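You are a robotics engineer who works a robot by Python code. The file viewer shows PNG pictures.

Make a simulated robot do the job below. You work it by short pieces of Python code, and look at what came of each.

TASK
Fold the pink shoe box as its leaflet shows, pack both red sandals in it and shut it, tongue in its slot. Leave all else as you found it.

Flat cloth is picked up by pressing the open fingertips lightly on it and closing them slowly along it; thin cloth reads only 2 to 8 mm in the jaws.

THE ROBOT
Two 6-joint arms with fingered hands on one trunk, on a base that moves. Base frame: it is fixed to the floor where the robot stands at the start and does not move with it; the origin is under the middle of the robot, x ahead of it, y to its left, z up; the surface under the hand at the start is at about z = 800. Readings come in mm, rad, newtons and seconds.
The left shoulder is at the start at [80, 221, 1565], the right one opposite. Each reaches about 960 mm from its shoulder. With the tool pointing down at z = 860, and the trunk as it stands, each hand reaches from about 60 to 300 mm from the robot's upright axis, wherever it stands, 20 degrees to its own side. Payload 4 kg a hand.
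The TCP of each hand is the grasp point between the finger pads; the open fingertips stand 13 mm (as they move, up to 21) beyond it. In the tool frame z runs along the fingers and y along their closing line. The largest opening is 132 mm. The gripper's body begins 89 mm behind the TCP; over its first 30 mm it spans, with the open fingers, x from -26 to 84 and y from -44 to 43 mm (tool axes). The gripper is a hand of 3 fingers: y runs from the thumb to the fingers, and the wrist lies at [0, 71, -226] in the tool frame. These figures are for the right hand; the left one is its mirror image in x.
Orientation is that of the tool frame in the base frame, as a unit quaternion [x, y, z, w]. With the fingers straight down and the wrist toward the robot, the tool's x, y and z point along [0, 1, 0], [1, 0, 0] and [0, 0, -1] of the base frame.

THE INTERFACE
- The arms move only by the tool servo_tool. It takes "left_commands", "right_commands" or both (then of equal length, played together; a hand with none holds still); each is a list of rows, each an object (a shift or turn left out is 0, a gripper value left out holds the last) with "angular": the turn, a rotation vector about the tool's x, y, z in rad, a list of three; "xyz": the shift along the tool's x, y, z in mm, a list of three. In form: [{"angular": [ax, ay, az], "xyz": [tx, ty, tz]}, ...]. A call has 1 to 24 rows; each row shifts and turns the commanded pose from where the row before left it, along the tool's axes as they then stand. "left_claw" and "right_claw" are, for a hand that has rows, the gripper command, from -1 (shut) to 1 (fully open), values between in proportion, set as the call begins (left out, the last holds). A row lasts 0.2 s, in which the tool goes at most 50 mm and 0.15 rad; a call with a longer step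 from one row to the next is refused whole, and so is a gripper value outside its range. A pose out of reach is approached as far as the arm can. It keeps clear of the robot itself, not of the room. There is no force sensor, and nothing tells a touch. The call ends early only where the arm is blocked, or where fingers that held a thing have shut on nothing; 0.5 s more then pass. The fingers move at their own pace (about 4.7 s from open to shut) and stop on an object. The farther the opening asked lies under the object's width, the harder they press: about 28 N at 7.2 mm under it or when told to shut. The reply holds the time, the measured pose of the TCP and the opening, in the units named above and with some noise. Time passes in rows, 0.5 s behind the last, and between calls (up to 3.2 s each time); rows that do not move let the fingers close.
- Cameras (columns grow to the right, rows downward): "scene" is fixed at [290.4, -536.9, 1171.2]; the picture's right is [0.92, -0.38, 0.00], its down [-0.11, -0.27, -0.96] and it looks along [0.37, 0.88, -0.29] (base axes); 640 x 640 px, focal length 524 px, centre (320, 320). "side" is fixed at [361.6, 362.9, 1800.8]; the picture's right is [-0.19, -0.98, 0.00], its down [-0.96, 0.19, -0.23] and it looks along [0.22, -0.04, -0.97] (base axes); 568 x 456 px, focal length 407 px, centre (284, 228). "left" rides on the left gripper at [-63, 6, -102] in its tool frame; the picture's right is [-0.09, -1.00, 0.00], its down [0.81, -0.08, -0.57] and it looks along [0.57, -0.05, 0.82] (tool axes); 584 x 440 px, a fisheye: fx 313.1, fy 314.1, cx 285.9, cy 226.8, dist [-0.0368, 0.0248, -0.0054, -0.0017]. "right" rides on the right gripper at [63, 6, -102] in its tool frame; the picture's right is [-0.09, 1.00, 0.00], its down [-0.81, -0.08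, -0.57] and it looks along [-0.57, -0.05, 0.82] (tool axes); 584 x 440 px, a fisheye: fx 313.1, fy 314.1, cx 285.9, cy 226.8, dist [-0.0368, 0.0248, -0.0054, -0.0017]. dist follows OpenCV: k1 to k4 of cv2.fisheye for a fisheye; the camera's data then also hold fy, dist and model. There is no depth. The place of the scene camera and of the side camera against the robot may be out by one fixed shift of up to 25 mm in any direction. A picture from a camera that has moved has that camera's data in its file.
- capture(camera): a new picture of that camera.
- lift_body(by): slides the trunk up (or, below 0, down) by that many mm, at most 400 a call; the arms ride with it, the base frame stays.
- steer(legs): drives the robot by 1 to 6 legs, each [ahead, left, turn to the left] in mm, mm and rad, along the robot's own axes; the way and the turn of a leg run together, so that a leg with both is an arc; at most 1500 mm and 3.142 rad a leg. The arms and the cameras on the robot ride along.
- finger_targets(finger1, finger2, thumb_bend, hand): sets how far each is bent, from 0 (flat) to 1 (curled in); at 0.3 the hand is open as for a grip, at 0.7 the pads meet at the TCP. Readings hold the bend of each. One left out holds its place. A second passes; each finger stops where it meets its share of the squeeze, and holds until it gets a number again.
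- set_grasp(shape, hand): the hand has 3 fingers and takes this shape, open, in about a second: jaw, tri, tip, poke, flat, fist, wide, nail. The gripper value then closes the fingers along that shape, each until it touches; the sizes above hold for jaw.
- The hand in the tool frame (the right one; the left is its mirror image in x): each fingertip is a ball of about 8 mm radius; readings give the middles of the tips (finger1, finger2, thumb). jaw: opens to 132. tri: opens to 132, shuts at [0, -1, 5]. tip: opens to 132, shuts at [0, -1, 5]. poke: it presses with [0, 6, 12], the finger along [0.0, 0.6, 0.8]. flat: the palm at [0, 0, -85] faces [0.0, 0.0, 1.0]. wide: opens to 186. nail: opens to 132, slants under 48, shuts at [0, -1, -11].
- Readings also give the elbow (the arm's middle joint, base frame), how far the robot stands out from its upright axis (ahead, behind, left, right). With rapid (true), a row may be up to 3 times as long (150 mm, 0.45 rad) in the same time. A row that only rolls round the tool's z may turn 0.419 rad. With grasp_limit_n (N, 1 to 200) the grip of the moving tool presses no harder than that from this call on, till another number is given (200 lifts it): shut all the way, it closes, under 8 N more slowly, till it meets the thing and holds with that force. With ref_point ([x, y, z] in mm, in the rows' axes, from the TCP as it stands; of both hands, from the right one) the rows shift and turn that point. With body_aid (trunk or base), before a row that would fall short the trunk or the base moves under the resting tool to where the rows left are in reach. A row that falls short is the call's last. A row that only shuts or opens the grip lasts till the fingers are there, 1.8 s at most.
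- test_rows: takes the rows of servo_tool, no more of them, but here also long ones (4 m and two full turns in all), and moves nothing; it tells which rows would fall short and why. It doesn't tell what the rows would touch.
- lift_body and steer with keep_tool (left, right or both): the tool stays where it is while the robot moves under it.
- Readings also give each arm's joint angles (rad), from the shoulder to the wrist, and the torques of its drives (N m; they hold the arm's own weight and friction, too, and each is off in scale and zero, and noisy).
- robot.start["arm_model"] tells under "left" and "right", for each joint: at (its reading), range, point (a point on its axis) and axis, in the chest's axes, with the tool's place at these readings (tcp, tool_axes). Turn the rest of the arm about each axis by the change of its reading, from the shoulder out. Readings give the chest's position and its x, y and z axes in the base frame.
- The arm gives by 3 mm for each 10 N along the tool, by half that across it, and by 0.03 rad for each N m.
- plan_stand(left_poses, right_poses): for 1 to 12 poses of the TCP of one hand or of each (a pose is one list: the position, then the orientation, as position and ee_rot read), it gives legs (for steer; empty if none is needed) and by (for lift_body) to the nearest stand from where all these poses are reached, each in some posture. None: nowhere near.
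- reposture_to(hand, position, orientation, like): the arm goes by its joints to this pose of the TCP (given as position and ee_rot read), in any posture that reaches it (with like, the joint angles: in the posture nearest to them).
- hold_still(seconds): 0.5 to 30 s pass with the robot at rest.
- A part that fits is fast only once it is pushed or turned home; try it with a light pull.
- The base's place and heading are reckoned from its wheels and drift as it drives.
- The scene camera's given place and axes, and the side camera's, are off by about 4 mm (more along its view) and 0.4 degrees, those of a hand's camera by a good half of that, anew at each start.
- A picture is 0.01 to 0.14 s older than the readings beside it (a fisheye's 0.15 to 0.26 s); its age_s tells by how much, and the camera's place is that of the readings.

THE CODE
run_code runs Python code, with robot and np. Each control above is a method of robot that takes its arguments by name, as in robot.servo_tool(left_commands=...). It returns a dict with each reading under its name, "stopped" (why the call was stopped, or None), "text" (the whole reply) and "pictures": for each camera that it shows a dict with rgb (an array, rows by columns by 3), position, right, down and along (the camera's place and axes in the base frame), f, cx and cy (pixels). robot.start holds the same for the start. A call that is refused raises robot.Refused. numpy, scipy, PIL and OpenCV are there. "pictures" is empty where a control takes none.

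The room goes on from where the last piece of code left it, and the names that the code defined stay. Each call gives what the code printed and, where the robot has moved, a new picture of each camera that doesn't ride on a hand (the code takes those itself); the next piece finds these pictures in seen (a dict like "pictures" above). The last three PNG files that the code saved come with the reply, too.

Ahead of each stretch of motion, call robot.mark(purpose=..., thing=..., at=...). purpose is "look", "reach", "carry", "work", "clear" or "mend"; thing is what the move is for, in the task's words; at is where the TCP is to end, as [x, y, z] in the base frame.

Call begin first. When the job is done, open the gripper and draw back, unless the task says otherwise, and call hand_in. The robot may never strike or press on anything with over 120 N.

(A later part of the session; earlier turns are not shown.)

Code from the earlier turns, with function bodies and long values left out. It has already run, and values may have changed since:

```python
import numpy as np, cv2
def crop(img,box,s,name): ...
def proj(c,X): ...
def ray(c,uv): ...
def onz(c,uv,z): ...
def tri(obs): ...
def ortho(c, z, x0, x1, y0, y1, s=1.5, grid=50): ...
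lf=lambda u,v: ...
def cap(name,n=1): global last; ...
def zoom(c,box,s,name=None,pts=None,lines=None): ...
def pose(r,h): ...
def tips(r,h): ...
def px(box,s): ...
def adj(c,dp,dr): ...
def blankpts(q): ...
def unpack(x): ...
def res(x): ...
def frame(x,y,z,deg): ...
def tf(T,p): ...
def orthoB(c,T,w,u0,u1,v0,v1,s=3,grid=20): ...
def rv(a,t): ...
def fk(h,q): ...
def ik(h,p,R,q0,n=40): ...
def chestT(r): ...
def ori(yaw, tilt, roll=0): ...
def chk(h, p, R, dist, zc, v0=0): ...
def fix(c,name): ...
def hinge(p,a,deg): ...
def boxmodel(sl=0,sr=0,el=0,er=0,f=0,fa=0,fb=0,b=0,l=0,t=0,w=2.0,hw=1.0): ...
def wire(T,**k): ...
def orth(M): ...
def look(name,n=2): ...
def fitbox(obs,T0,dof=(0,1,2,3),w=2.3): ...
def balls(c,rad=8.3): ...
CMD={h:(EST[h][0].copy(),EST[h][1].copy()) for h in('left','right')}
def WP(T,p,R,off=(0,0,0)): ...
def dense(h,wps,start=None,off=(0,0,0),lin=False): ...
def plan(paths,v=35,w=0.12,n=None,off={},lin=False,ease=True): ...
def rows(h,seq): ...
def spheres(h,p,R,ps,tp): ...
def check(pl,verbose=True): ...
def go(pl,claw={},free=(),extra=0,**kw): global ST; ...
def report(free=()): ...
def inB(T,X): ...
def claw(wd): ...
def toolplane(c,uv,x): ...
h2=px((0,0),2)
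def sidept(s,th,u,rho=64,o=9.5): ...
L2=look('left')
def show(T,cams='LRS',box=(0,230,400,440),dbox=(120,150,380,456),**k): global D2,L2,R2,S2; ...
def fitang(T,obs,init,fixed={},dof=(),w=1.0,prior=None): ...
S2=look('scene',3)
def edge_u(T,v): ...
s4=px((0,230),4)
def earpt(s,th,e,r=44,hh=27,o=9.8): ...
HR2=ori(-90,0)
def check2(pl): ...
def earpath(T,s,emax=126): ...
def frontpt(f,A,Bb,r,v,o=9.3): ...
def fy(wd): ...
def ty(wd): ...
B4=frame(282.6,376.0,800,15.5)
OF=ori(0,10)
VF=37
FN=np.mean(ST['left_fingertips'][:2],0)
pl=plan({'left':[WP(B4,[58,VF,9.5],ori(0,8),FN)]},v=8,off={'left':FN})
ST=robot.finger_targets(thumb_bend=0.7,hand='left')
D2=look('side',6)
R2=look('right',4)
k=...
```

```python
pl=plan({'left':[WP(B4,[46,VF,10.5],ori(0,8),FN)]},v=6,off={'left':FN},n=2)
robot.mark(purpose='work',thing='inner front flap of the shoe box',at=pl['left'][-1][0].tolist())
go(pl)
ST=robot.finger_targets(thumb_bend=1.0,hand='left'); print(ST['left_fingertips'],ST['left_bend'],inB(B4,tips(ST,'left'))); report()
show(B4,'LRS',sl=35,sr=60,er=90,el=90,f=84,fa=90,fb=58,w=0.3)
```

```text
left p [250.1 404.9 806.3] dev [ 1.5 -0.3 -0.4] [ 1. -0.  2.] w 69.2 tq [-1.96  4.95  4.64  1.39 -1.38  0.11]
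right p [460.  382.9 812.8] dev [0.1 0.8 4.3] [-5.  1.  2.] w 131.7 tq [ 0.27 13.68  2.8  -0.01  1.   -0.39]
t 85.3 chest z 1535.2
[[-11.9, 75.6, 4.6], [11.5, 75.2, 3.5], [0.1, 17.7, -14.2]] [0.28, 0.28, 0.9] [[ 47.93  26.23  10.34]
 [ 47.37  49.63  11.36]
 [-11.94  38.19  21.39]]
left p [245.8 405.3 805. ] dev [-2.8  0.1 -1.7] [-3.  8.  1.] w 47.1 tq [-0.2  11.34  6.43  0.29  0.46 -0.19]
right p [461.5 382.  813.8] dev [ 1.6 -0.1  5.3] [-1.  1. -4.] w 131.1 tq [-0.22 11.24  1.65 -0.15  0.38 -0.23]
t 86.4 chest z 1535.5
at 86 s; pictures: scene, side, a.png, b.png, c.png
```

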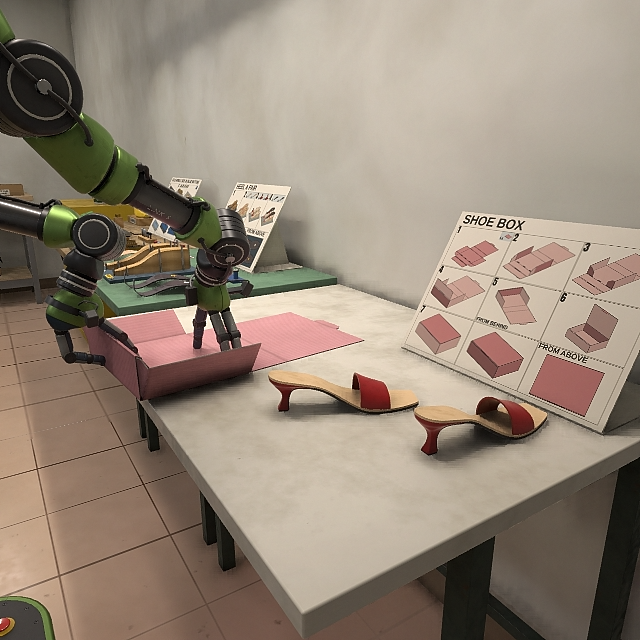

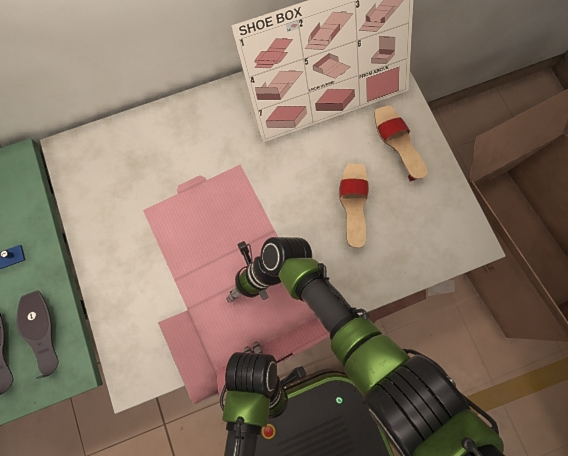

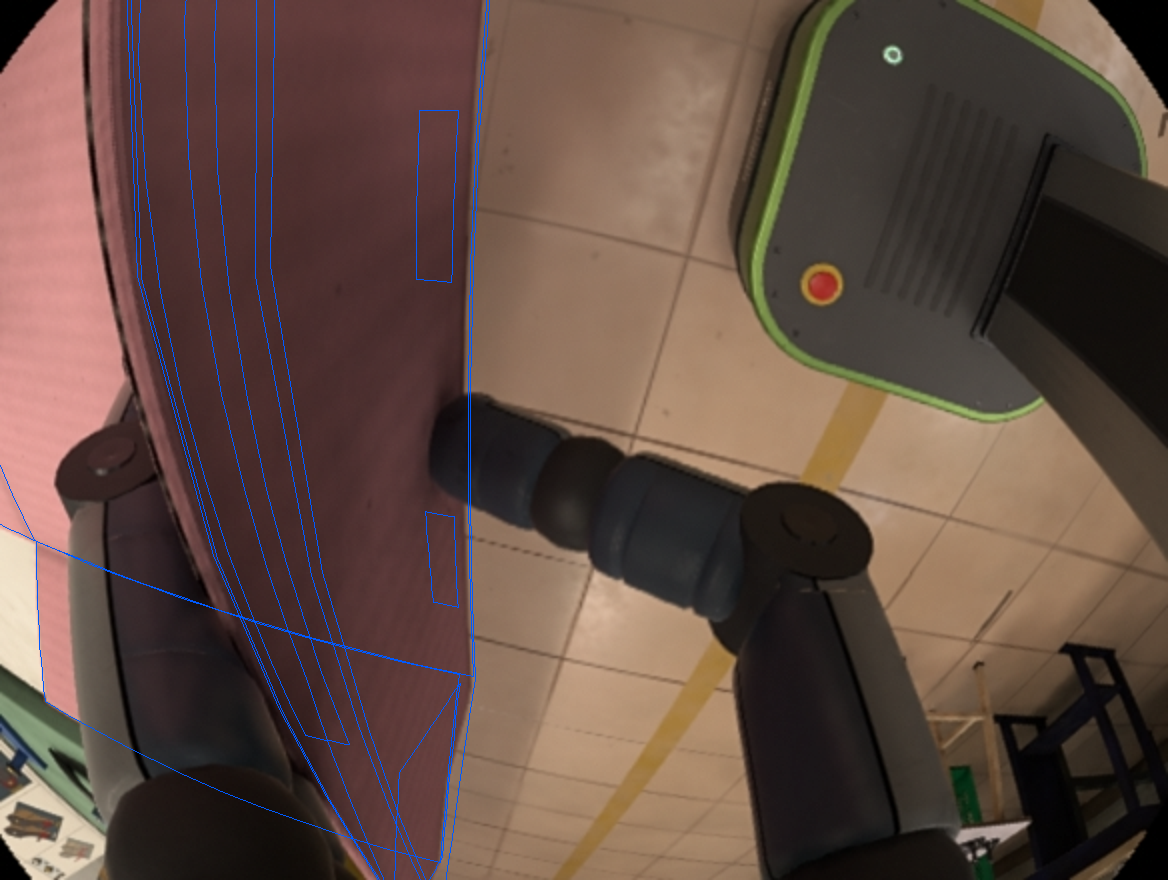

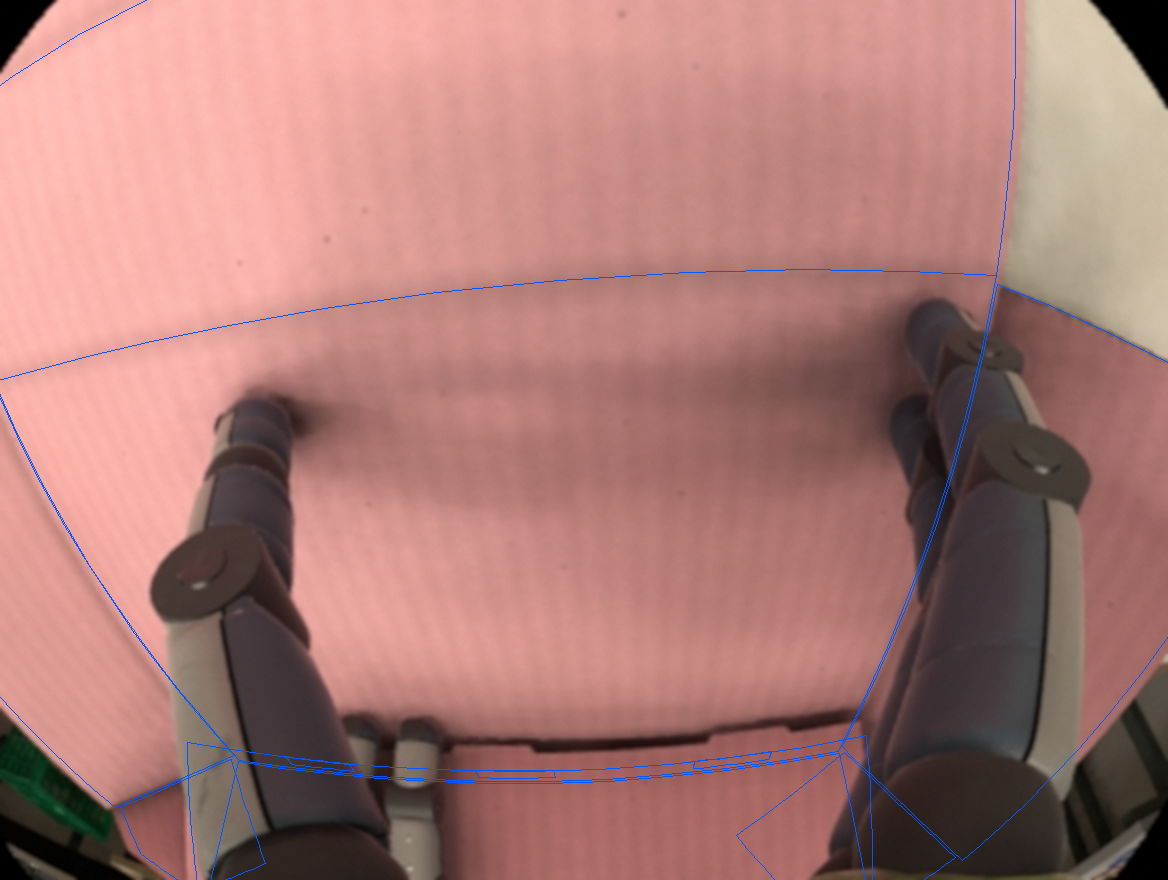

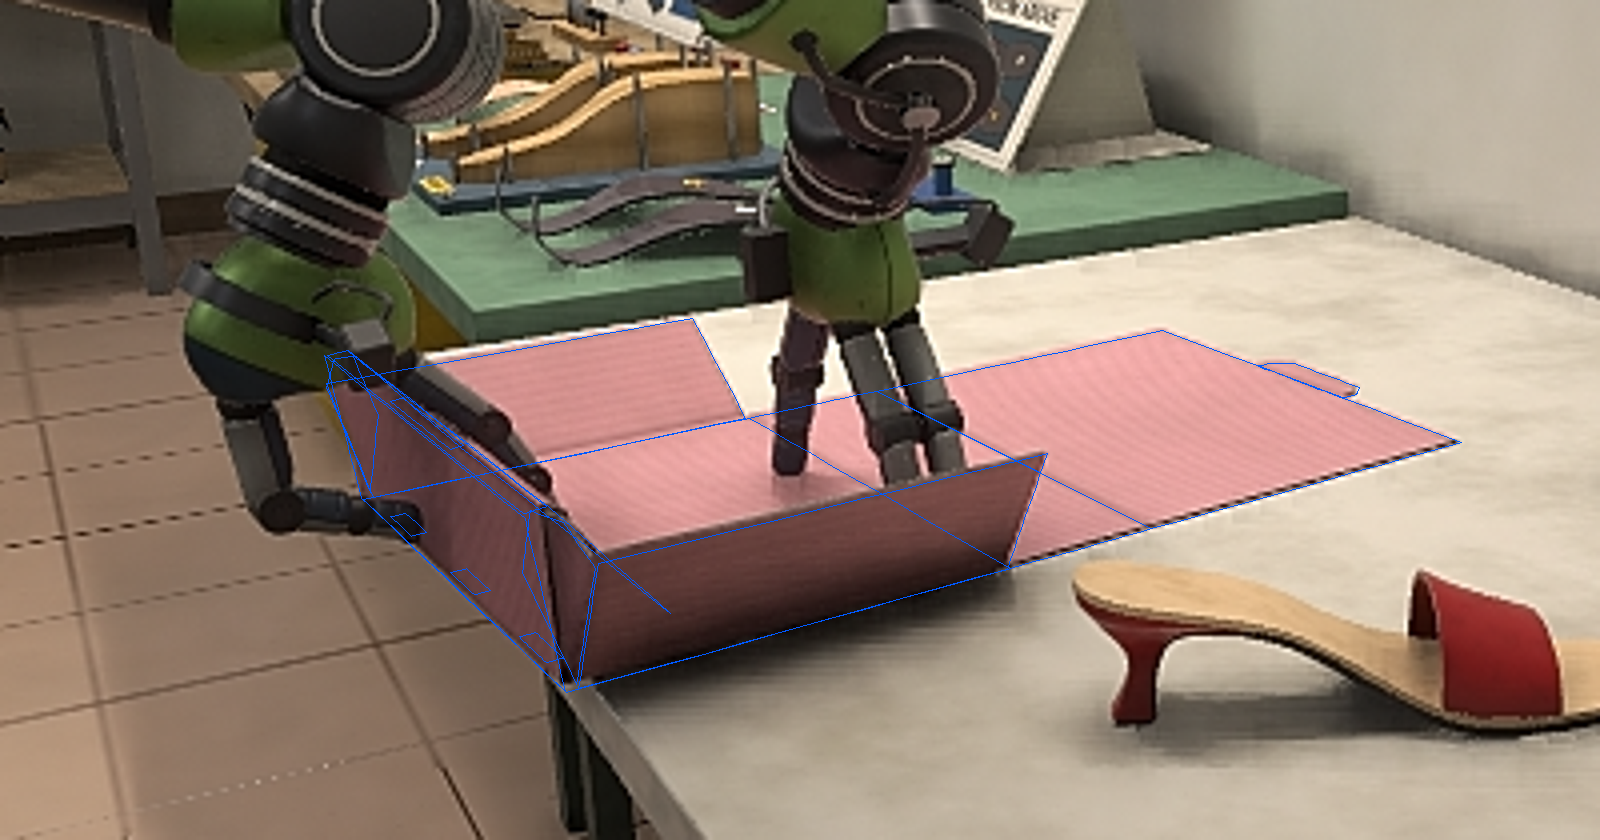

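```python
FN=np.mean(ST['left_fingertips'][:2],0)
pl=plan({'left':[WP(B4,[48,VF,16],ori(0,0),FN)]},v=6,off={'left':FN},n=3)
if check2(pl)>2:
    robot.mark(purpose='work',thing='inner front flap of the shoe box',at=pl['left'][-1][0].tolist())
    go(pl); print(ST['left_bend'],inB(B4,tips(ST,'left')))
    show(B4,'RS',sl=35,sr=60,er=90,el=90,f=90,fa=90,fb=62,w=0.3); zoom(R2,(130,320,330,420),7,'c.png')
```

```text
left n 3 margin [1.38 1.24 1.15 2.49 0.1  2.42] err 0.000 dq 0.04 end [-0.46  0.13  1.18  0.37 -1.91  0.57]
arm-arm clearance 52 at row 2 (np.int64(18), np.int64(19))
every row is in reach
left p [245.  404.8 820.9] dev [-1.3  0.3  0.9] [  5. -16.  -1.] w 47.4 tq [-0.11 11.57  5.75  0.42  0.29 -0.21]
right p [461.8 383.6 815. ] dev [1.9 1.5 6.5] [-8. -2. -4.] w 131.1 tq [ 0.22  9.02  0.76 -0.23  0.01 -0.19]
t 87.6 chest z 1535.7
[0.26, 0.25, 0.93] [[50.29 25.01 19.45]
 [50.71 50.21 19.67]
 [-8.04 37.37 38.45]]
at 88 s; pictures: scene, side, a.png, b.png, c.png
```

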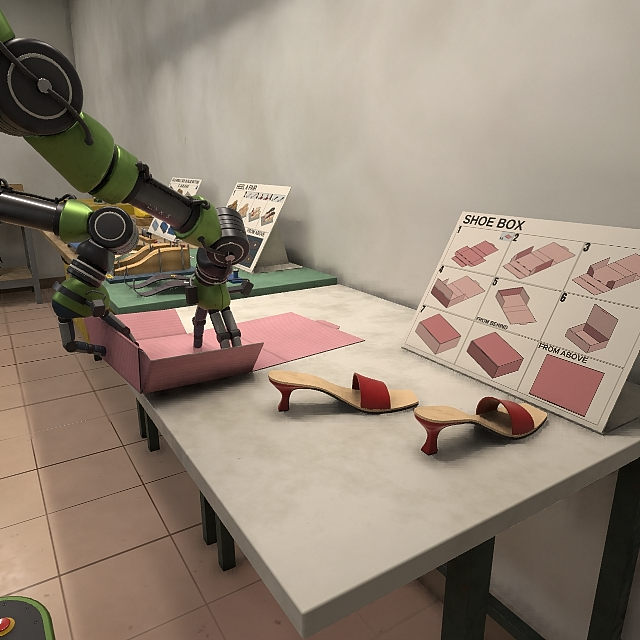

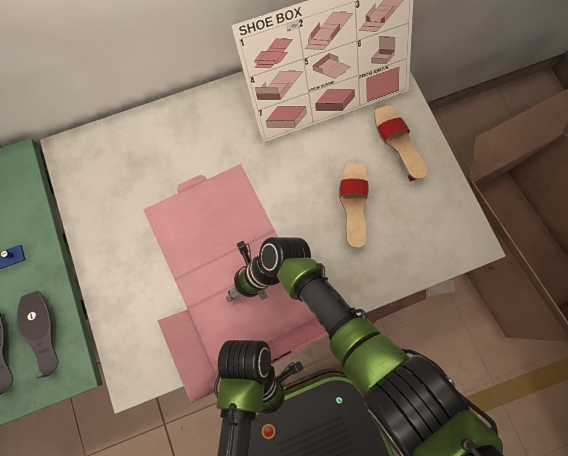

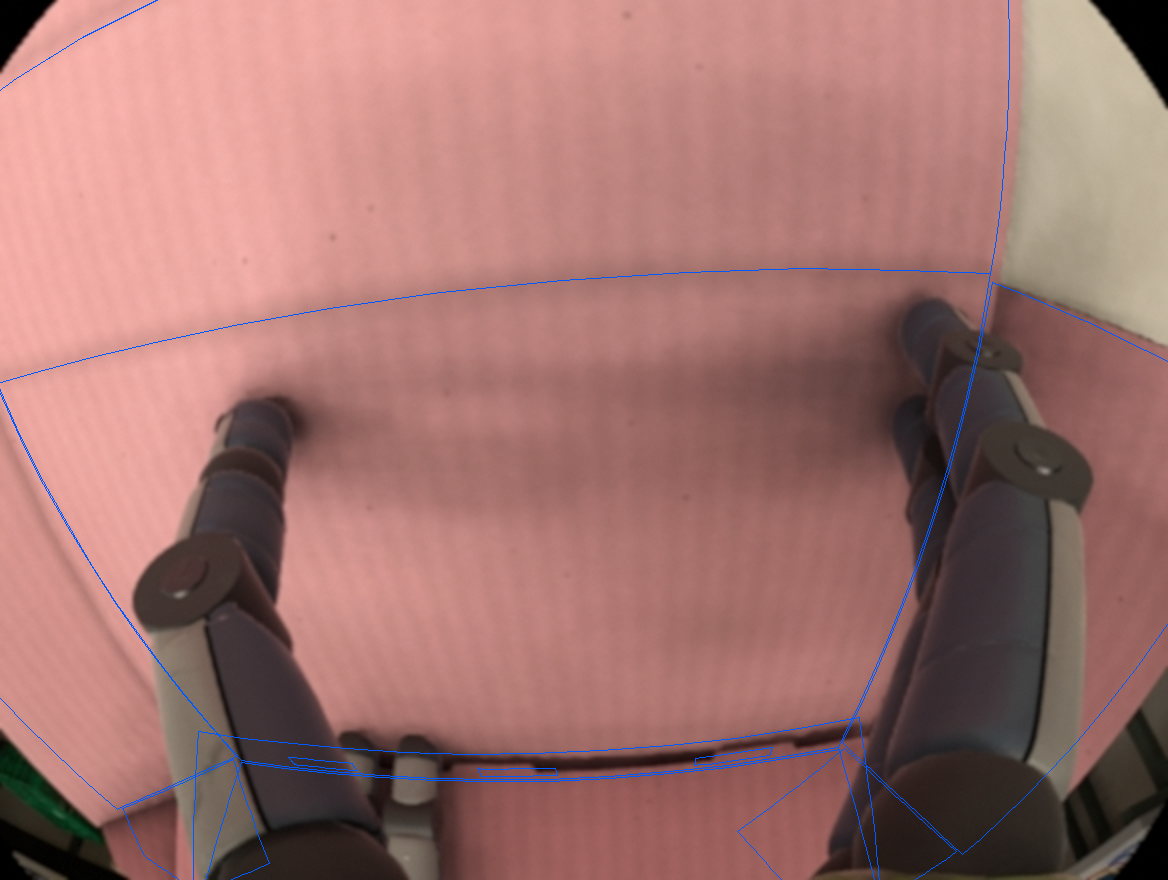

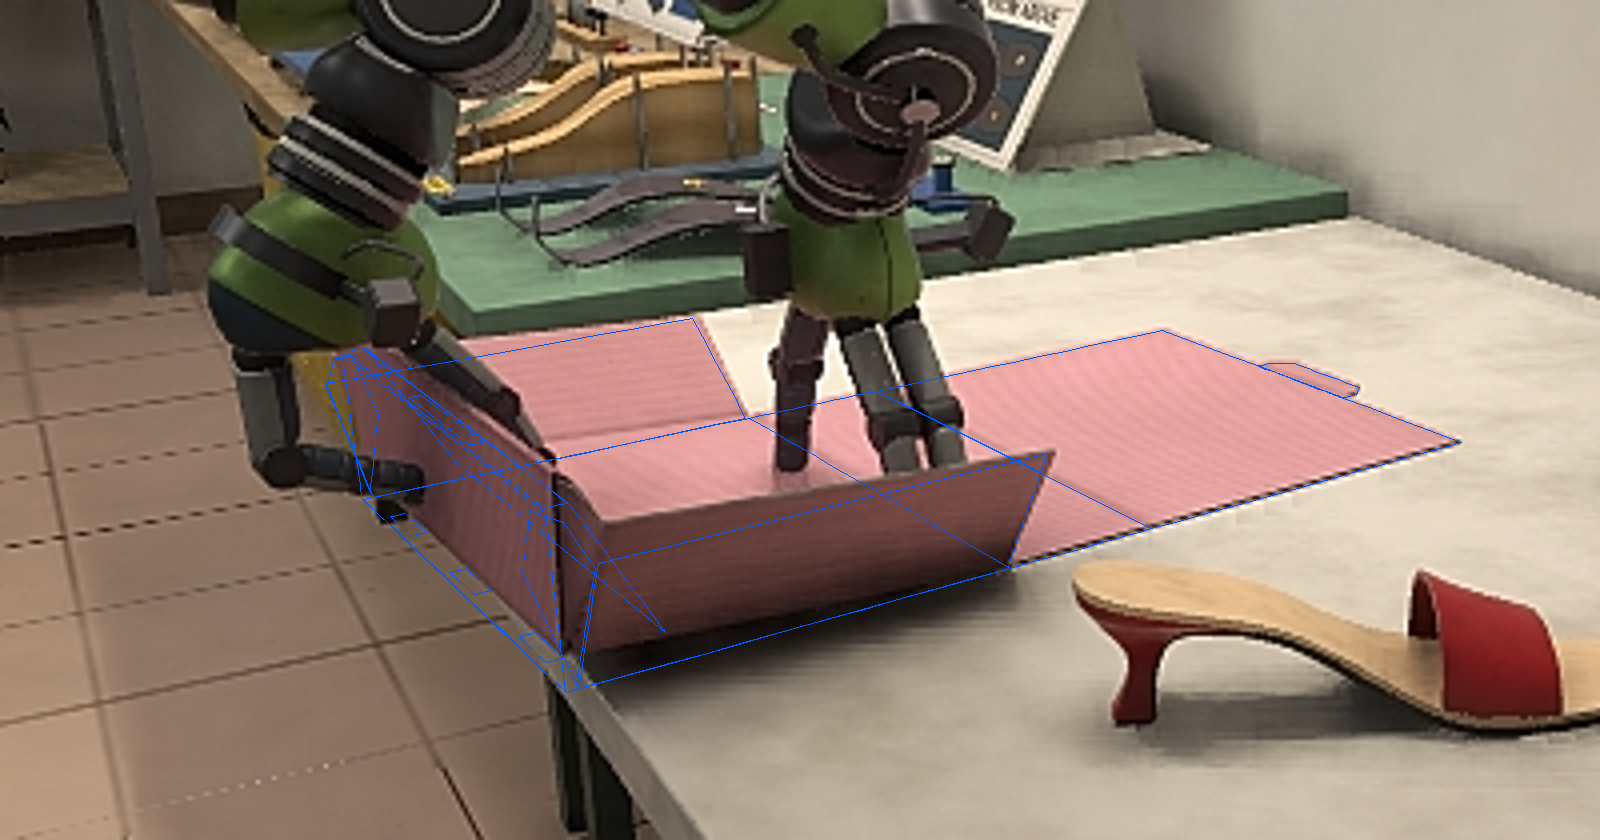

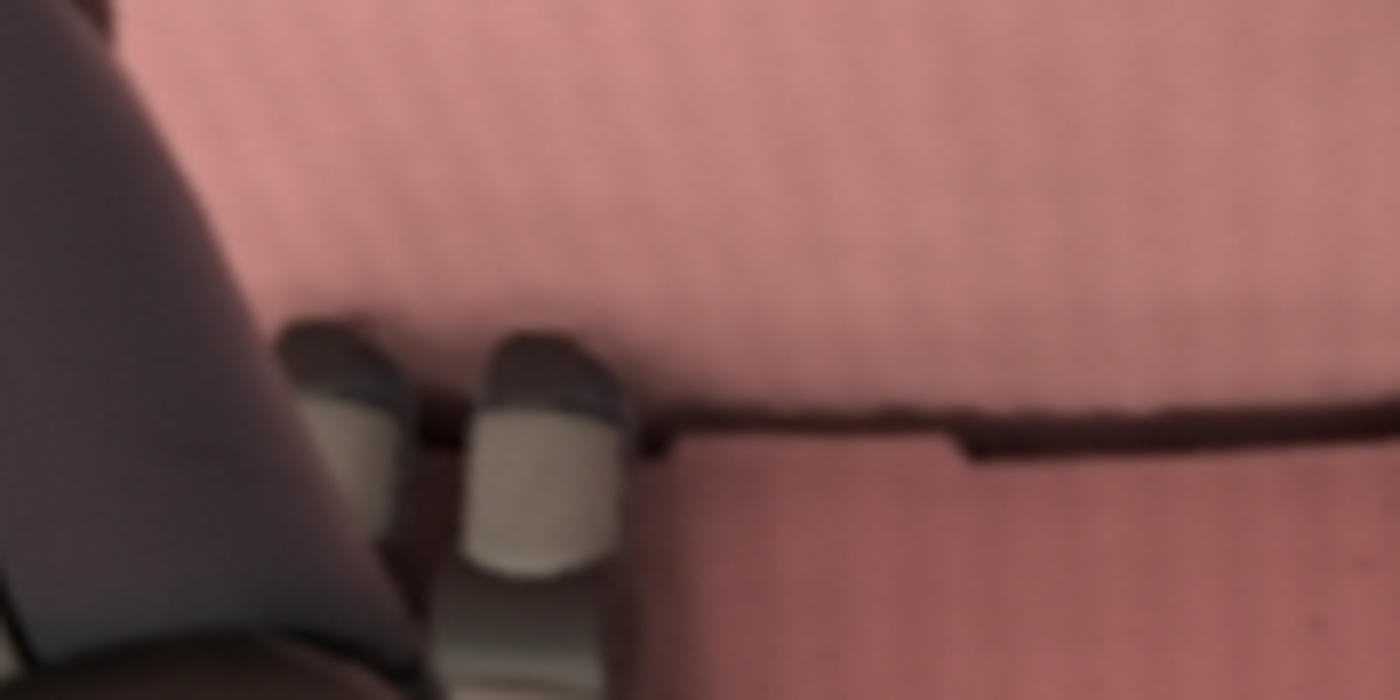

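```python
ST=robot.finger_targets(finger1=0.38,finger2=0.38,hand='left'); print(ST['left_fingertips'],ST['left_bend'],inB(B4,tips(ST,'left'))); report()
show(None,'RS'); zoom(R2,(130,330,430,430),5,'c.png')
```

```text
[[-11.7, 79.8, 1.0], [12.1, 80.0, 1.2], [0.0, 21.7, -19.0]] [0.24, 0.24, 0.95] [[49.18 24.96 20.18]
 [49.37 48.76 20.02]
 [-9.1  36.6  39.69]]
left p [243.3 403.1 820.5] dev [-3.  -1.4  0.5] [ 4. -8.  0.] w 47.9 tq [-0.48 11.22  6.42  0.53  0.4  -0.22]
right p [462.2 383.3 815.2] dev [2.3 1.2 6.7] [-8. -2. -6.] w 131.5 tq [-0.3   8.7   0.25 -0.06 -0.04 -0.17]
t 88.5 chest z 1535.7
at 89 s; pictures: scene, side, a.png, b.png, c.png
```

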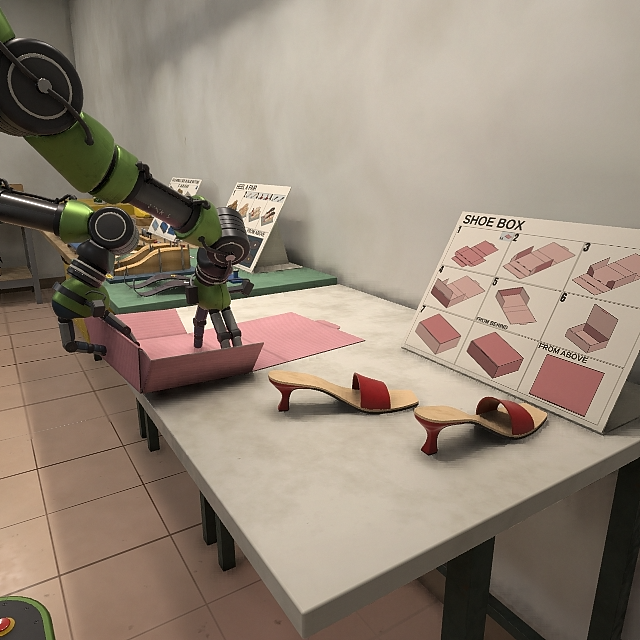

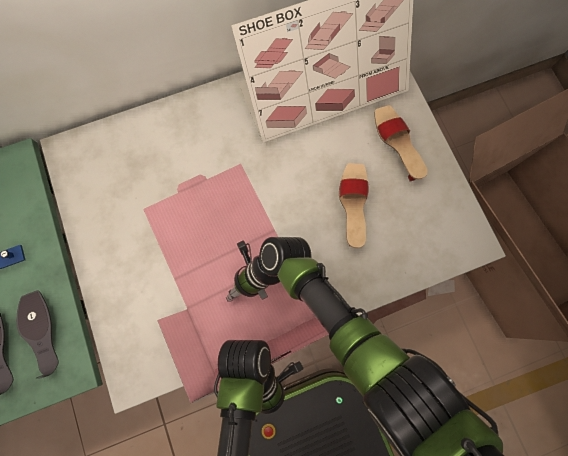

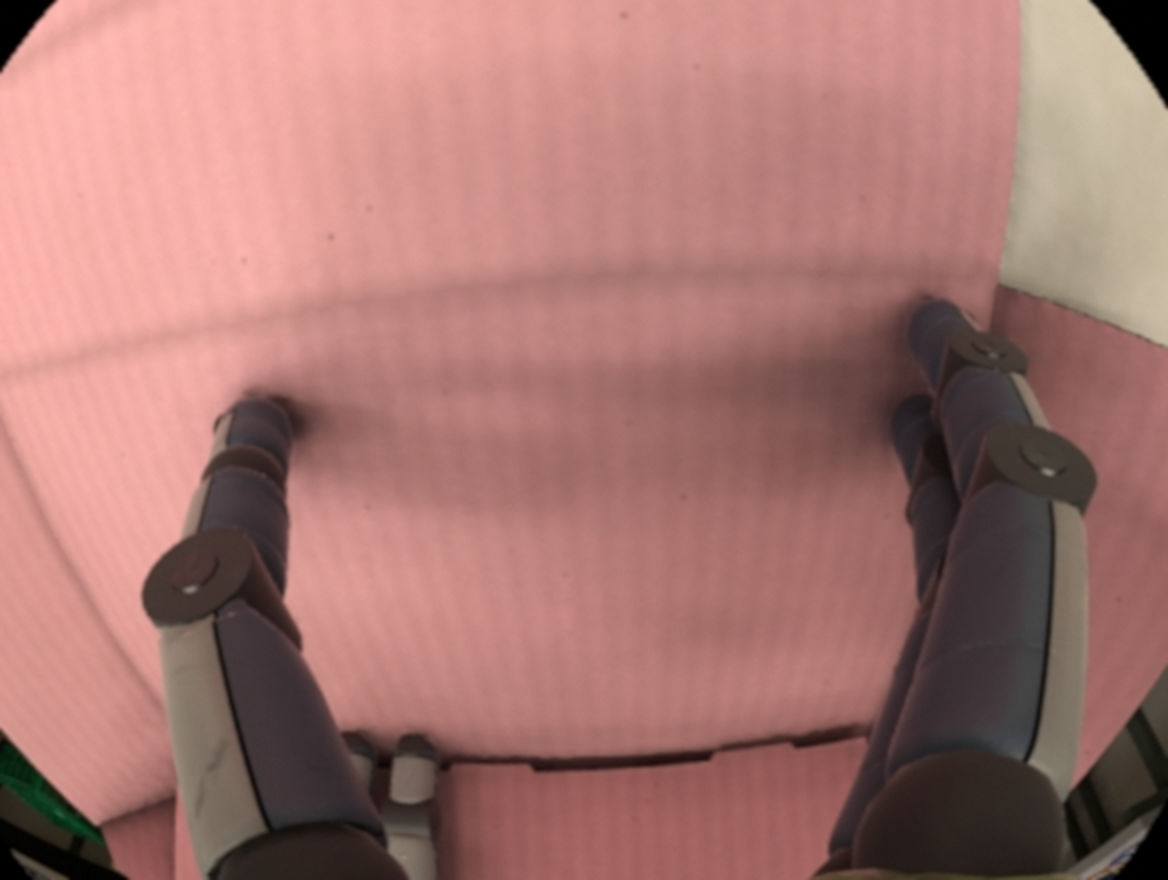

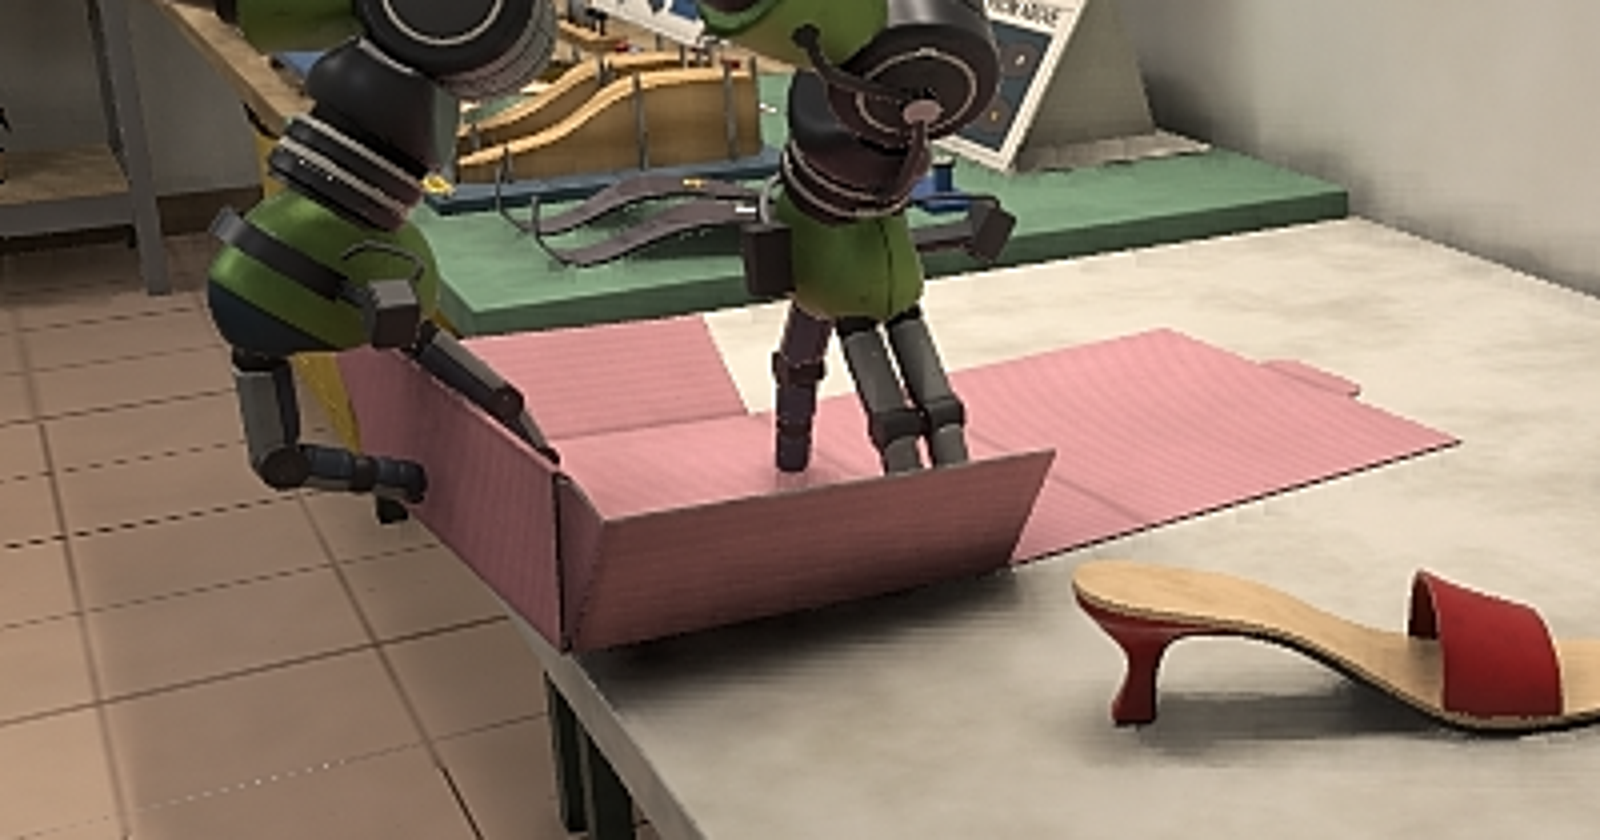

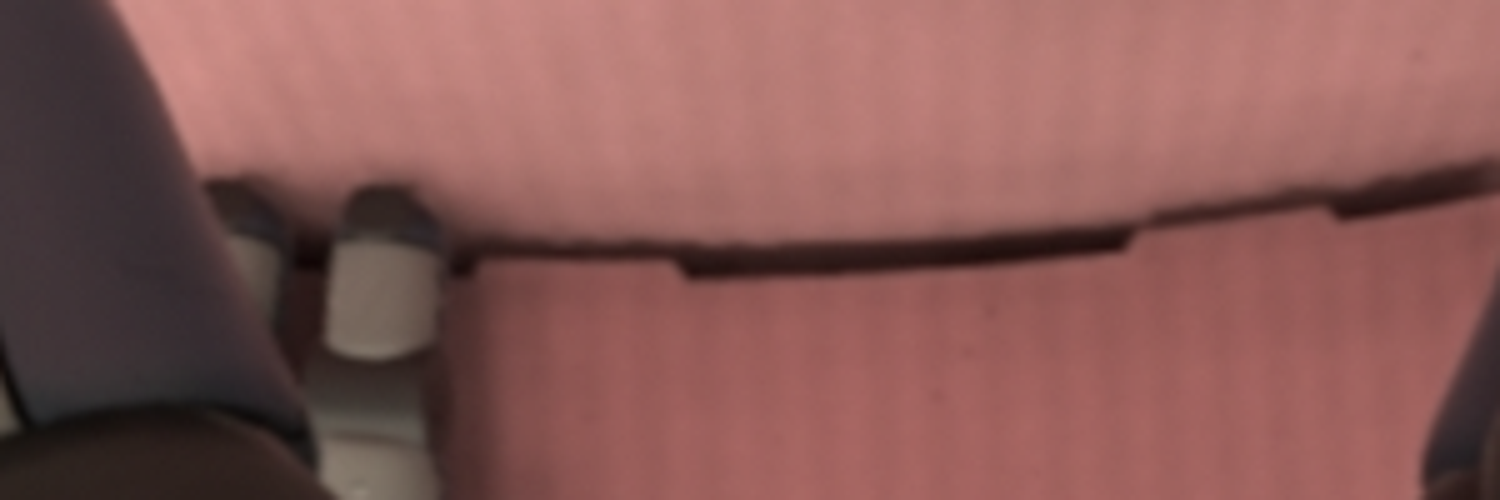

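```python
pl=plan({'right':[WP(B4,[168,-42,28],HR2),WP(B4,[114,-42,31],HR2),WP(B4,[110,-42,20],HR2),WP(B4,[110,-42,8],HR2)]},v=14)
if check2(pl)>5:
    robot.mark(purpose='mend',thing='floor of the shoe box',at=pl['right'][-1][0].tolist())
    ST=robot.finger_targets(finger1=0.25,finger2=0.25,thumb_bend=0.92,hand='left'); print(ST['left_bend'],inB(B4,tips(ST,'left'))); report()
    go(pl); print(ST['left_bend'],inB(B4,tips(ST,'left')),inB(B4,tips(ST,'right')))
    show(B4,'RSL',sl=35,sr=60,er=90,el=90,f=90,fa=90,fb=62,w=0.3)
```

```text
right n 9 margin [1.61 1.45 0.34 2.04 0.76 1.5 ] err 0.000 dq 0.20 end [-0.25  0.33  0.87  0.75 -1.19  1.44]
arm-arm clearance 27 at row 6 (np.int64(18), np.int64(4))
every row is in reach
[0.2, 0.19, 0.99] [[57.58 24.83 23.59]
 [58.01 48.13 22.54]
 [-5.33 35.76 43.23]]
left p [246.2 403.6 822.1] dev [-0.1 -0.9  2.1] [ 4. -5. -1.] w 52.5 tq [-0.39  9.    5.68  0.29 -0.19  0.08]
right p [463.4 383.3 813.5] dev [3.5 1.2 5. ] [-4. -3. -4.] w 130.7 tq [ 0.06 10.    0.99  0.15 -0.17 -0.06]
t 89.9 chest z 1534.1
left p [247.5 403.7 822.4] dev [ 1.2 -0.8  2.4] [ 2. -7. -2.] w 54.2 tq [-1.04  7.77  4.13  0.65 -0.72 -0.09]
right p [400.4 364.6 813.1] dev [ 0.6 -0.3  5.1] [ 2.  0. -2.] w 131.7 tq [-0.29  9.32  1.49 -0.14  0.53 -0.25]
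t 92.4 chest z 1534.7
[0.22, 0.21, 0.88] [[ 56.07  24.18  20.59]
 [ 57.6   47.28  23.71]
 [-10.8   36.23  34.11]] [[ 122.44 -118.28    7.95]
 [  99.04 -117.84    8.05]
 [ 110.7    32.34    8.95]]
at 92 s; pictures: scene, side, a.png, b.png, c.png
```

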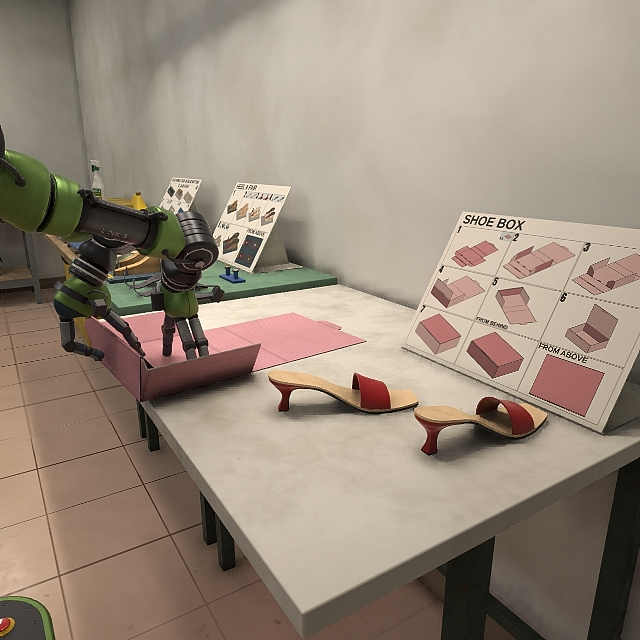

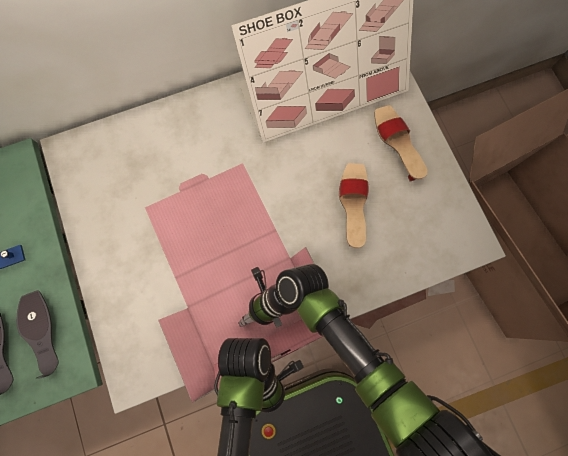

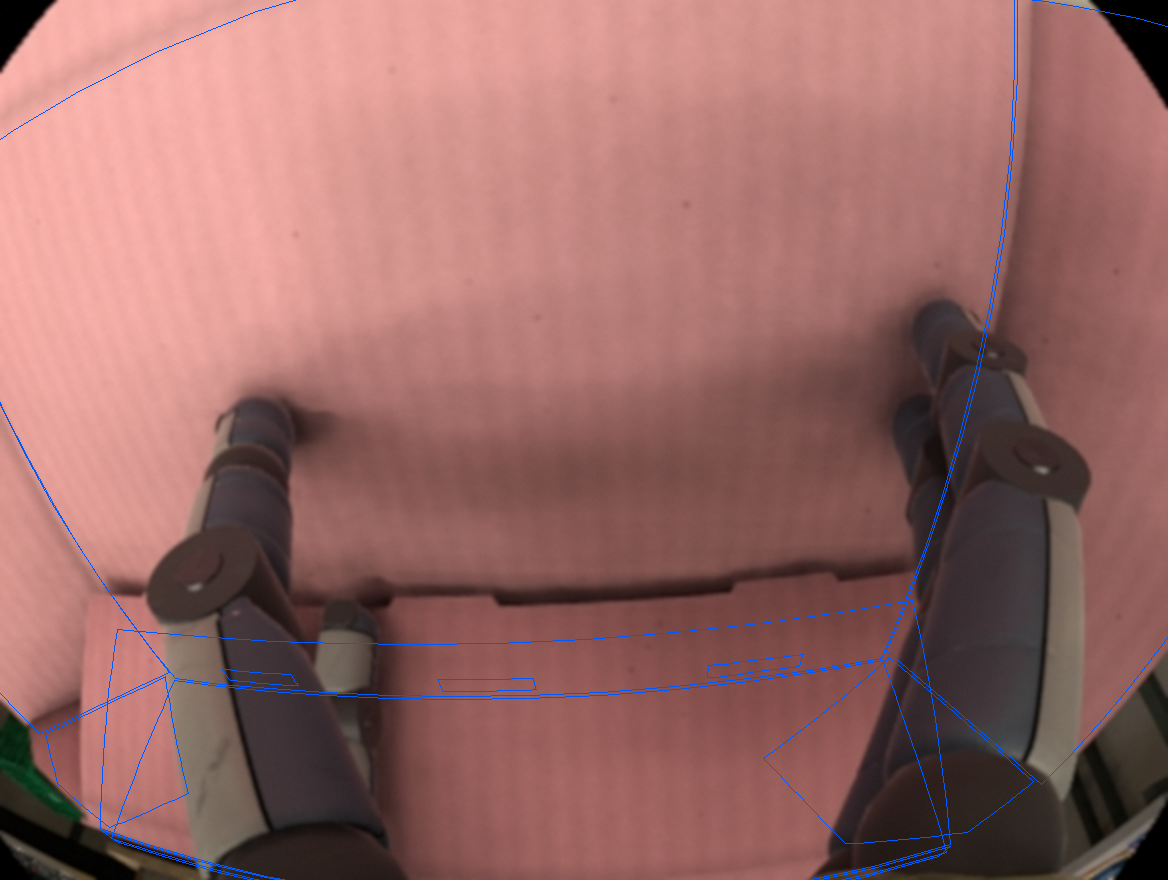

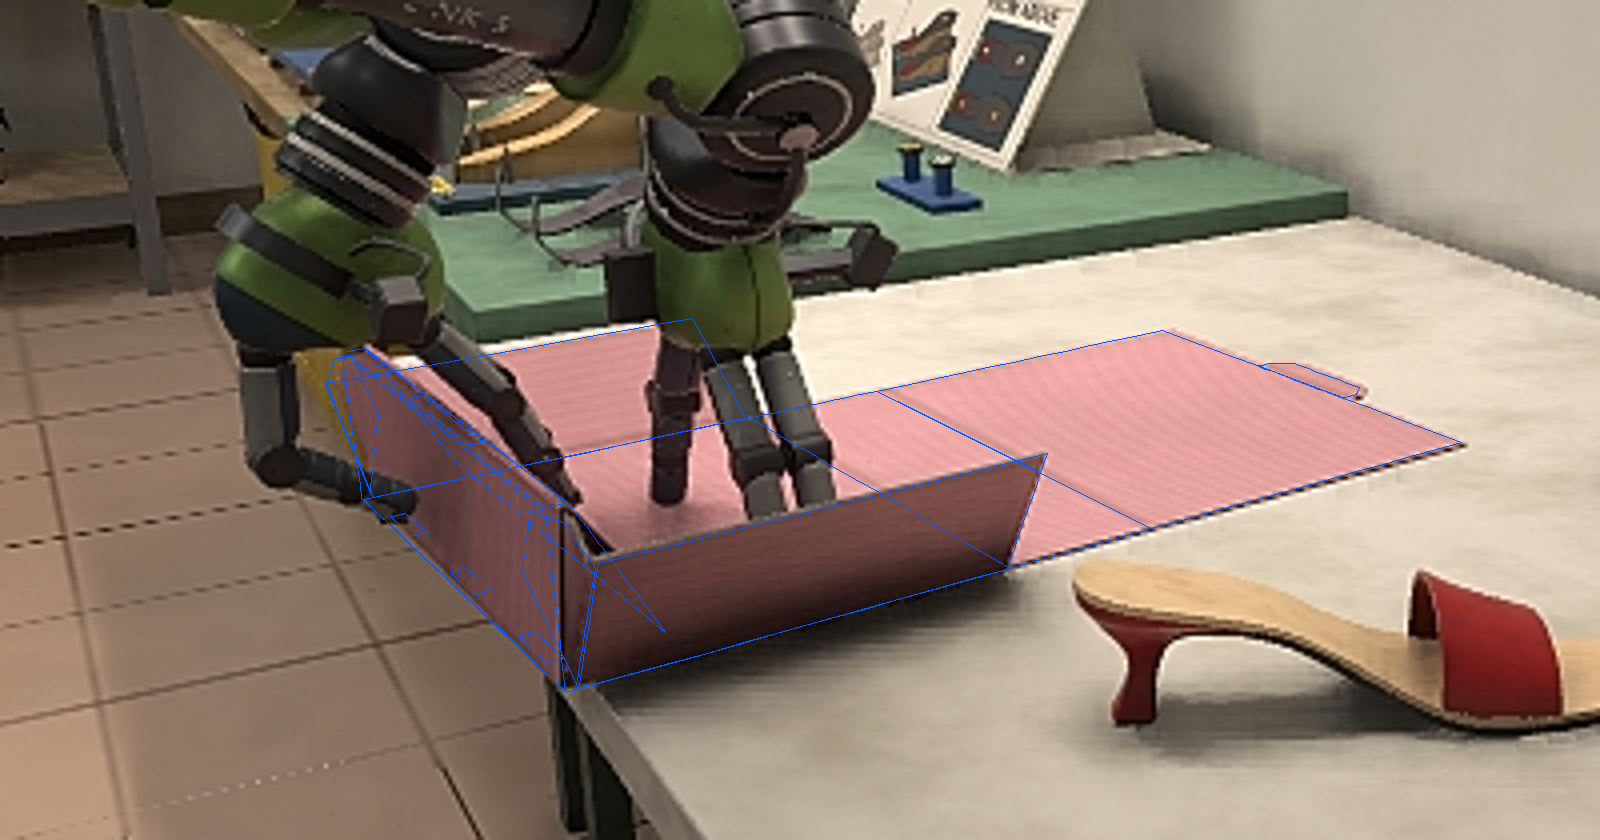

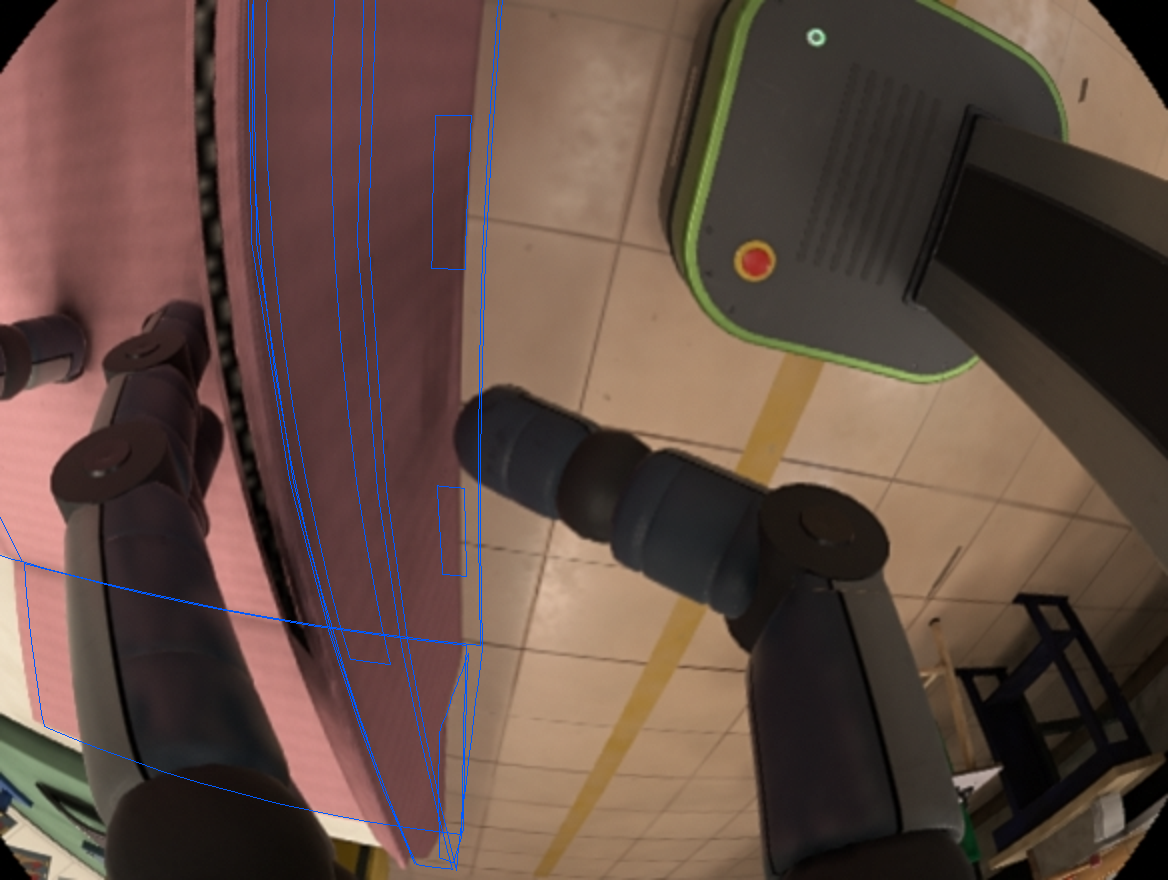

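```python
robot.mark(purpose='work',thing='inner front flap of the shoe box',at=CMD['left'][0].tolist())
ST=robot.finger_targets(finger1=0.5,finger2=0.5,hand='left'); print(ST['left_fingertips'],ST['left_bend'],inB(B4,tips(ST,'left'))); report()
show(None,'RSL')
```

```text
[[-11.4, 75.4, 3.6], [12.0, 67.5, 6.2], [0.2, 17.6, -15.2]] [0.29, 0.34, 0.92] [[48.86 24.75 19.27]
 [41.05 48.18 16.64]
 [-9.19 36.42 37.26]]
left p [247.3 403.9 821.8] dev [ 1.  -0.6  1.8] [  8. -13.  -2.] w 46.4 tq [-1.88  5.8   3.67  1.1  -0.84 -0.04]
right p [400.6 364.4 812.9] dev [ 0.8 -0.5  4.9] [-4.  1. -2.] w 131.6 tq [-0.33  8.32  2.82  0.45  0.42 -0.36]
t 93.8 chest z 1534.5
at 94 s; pictures: scene, side, a.png, b.png, c.png
```

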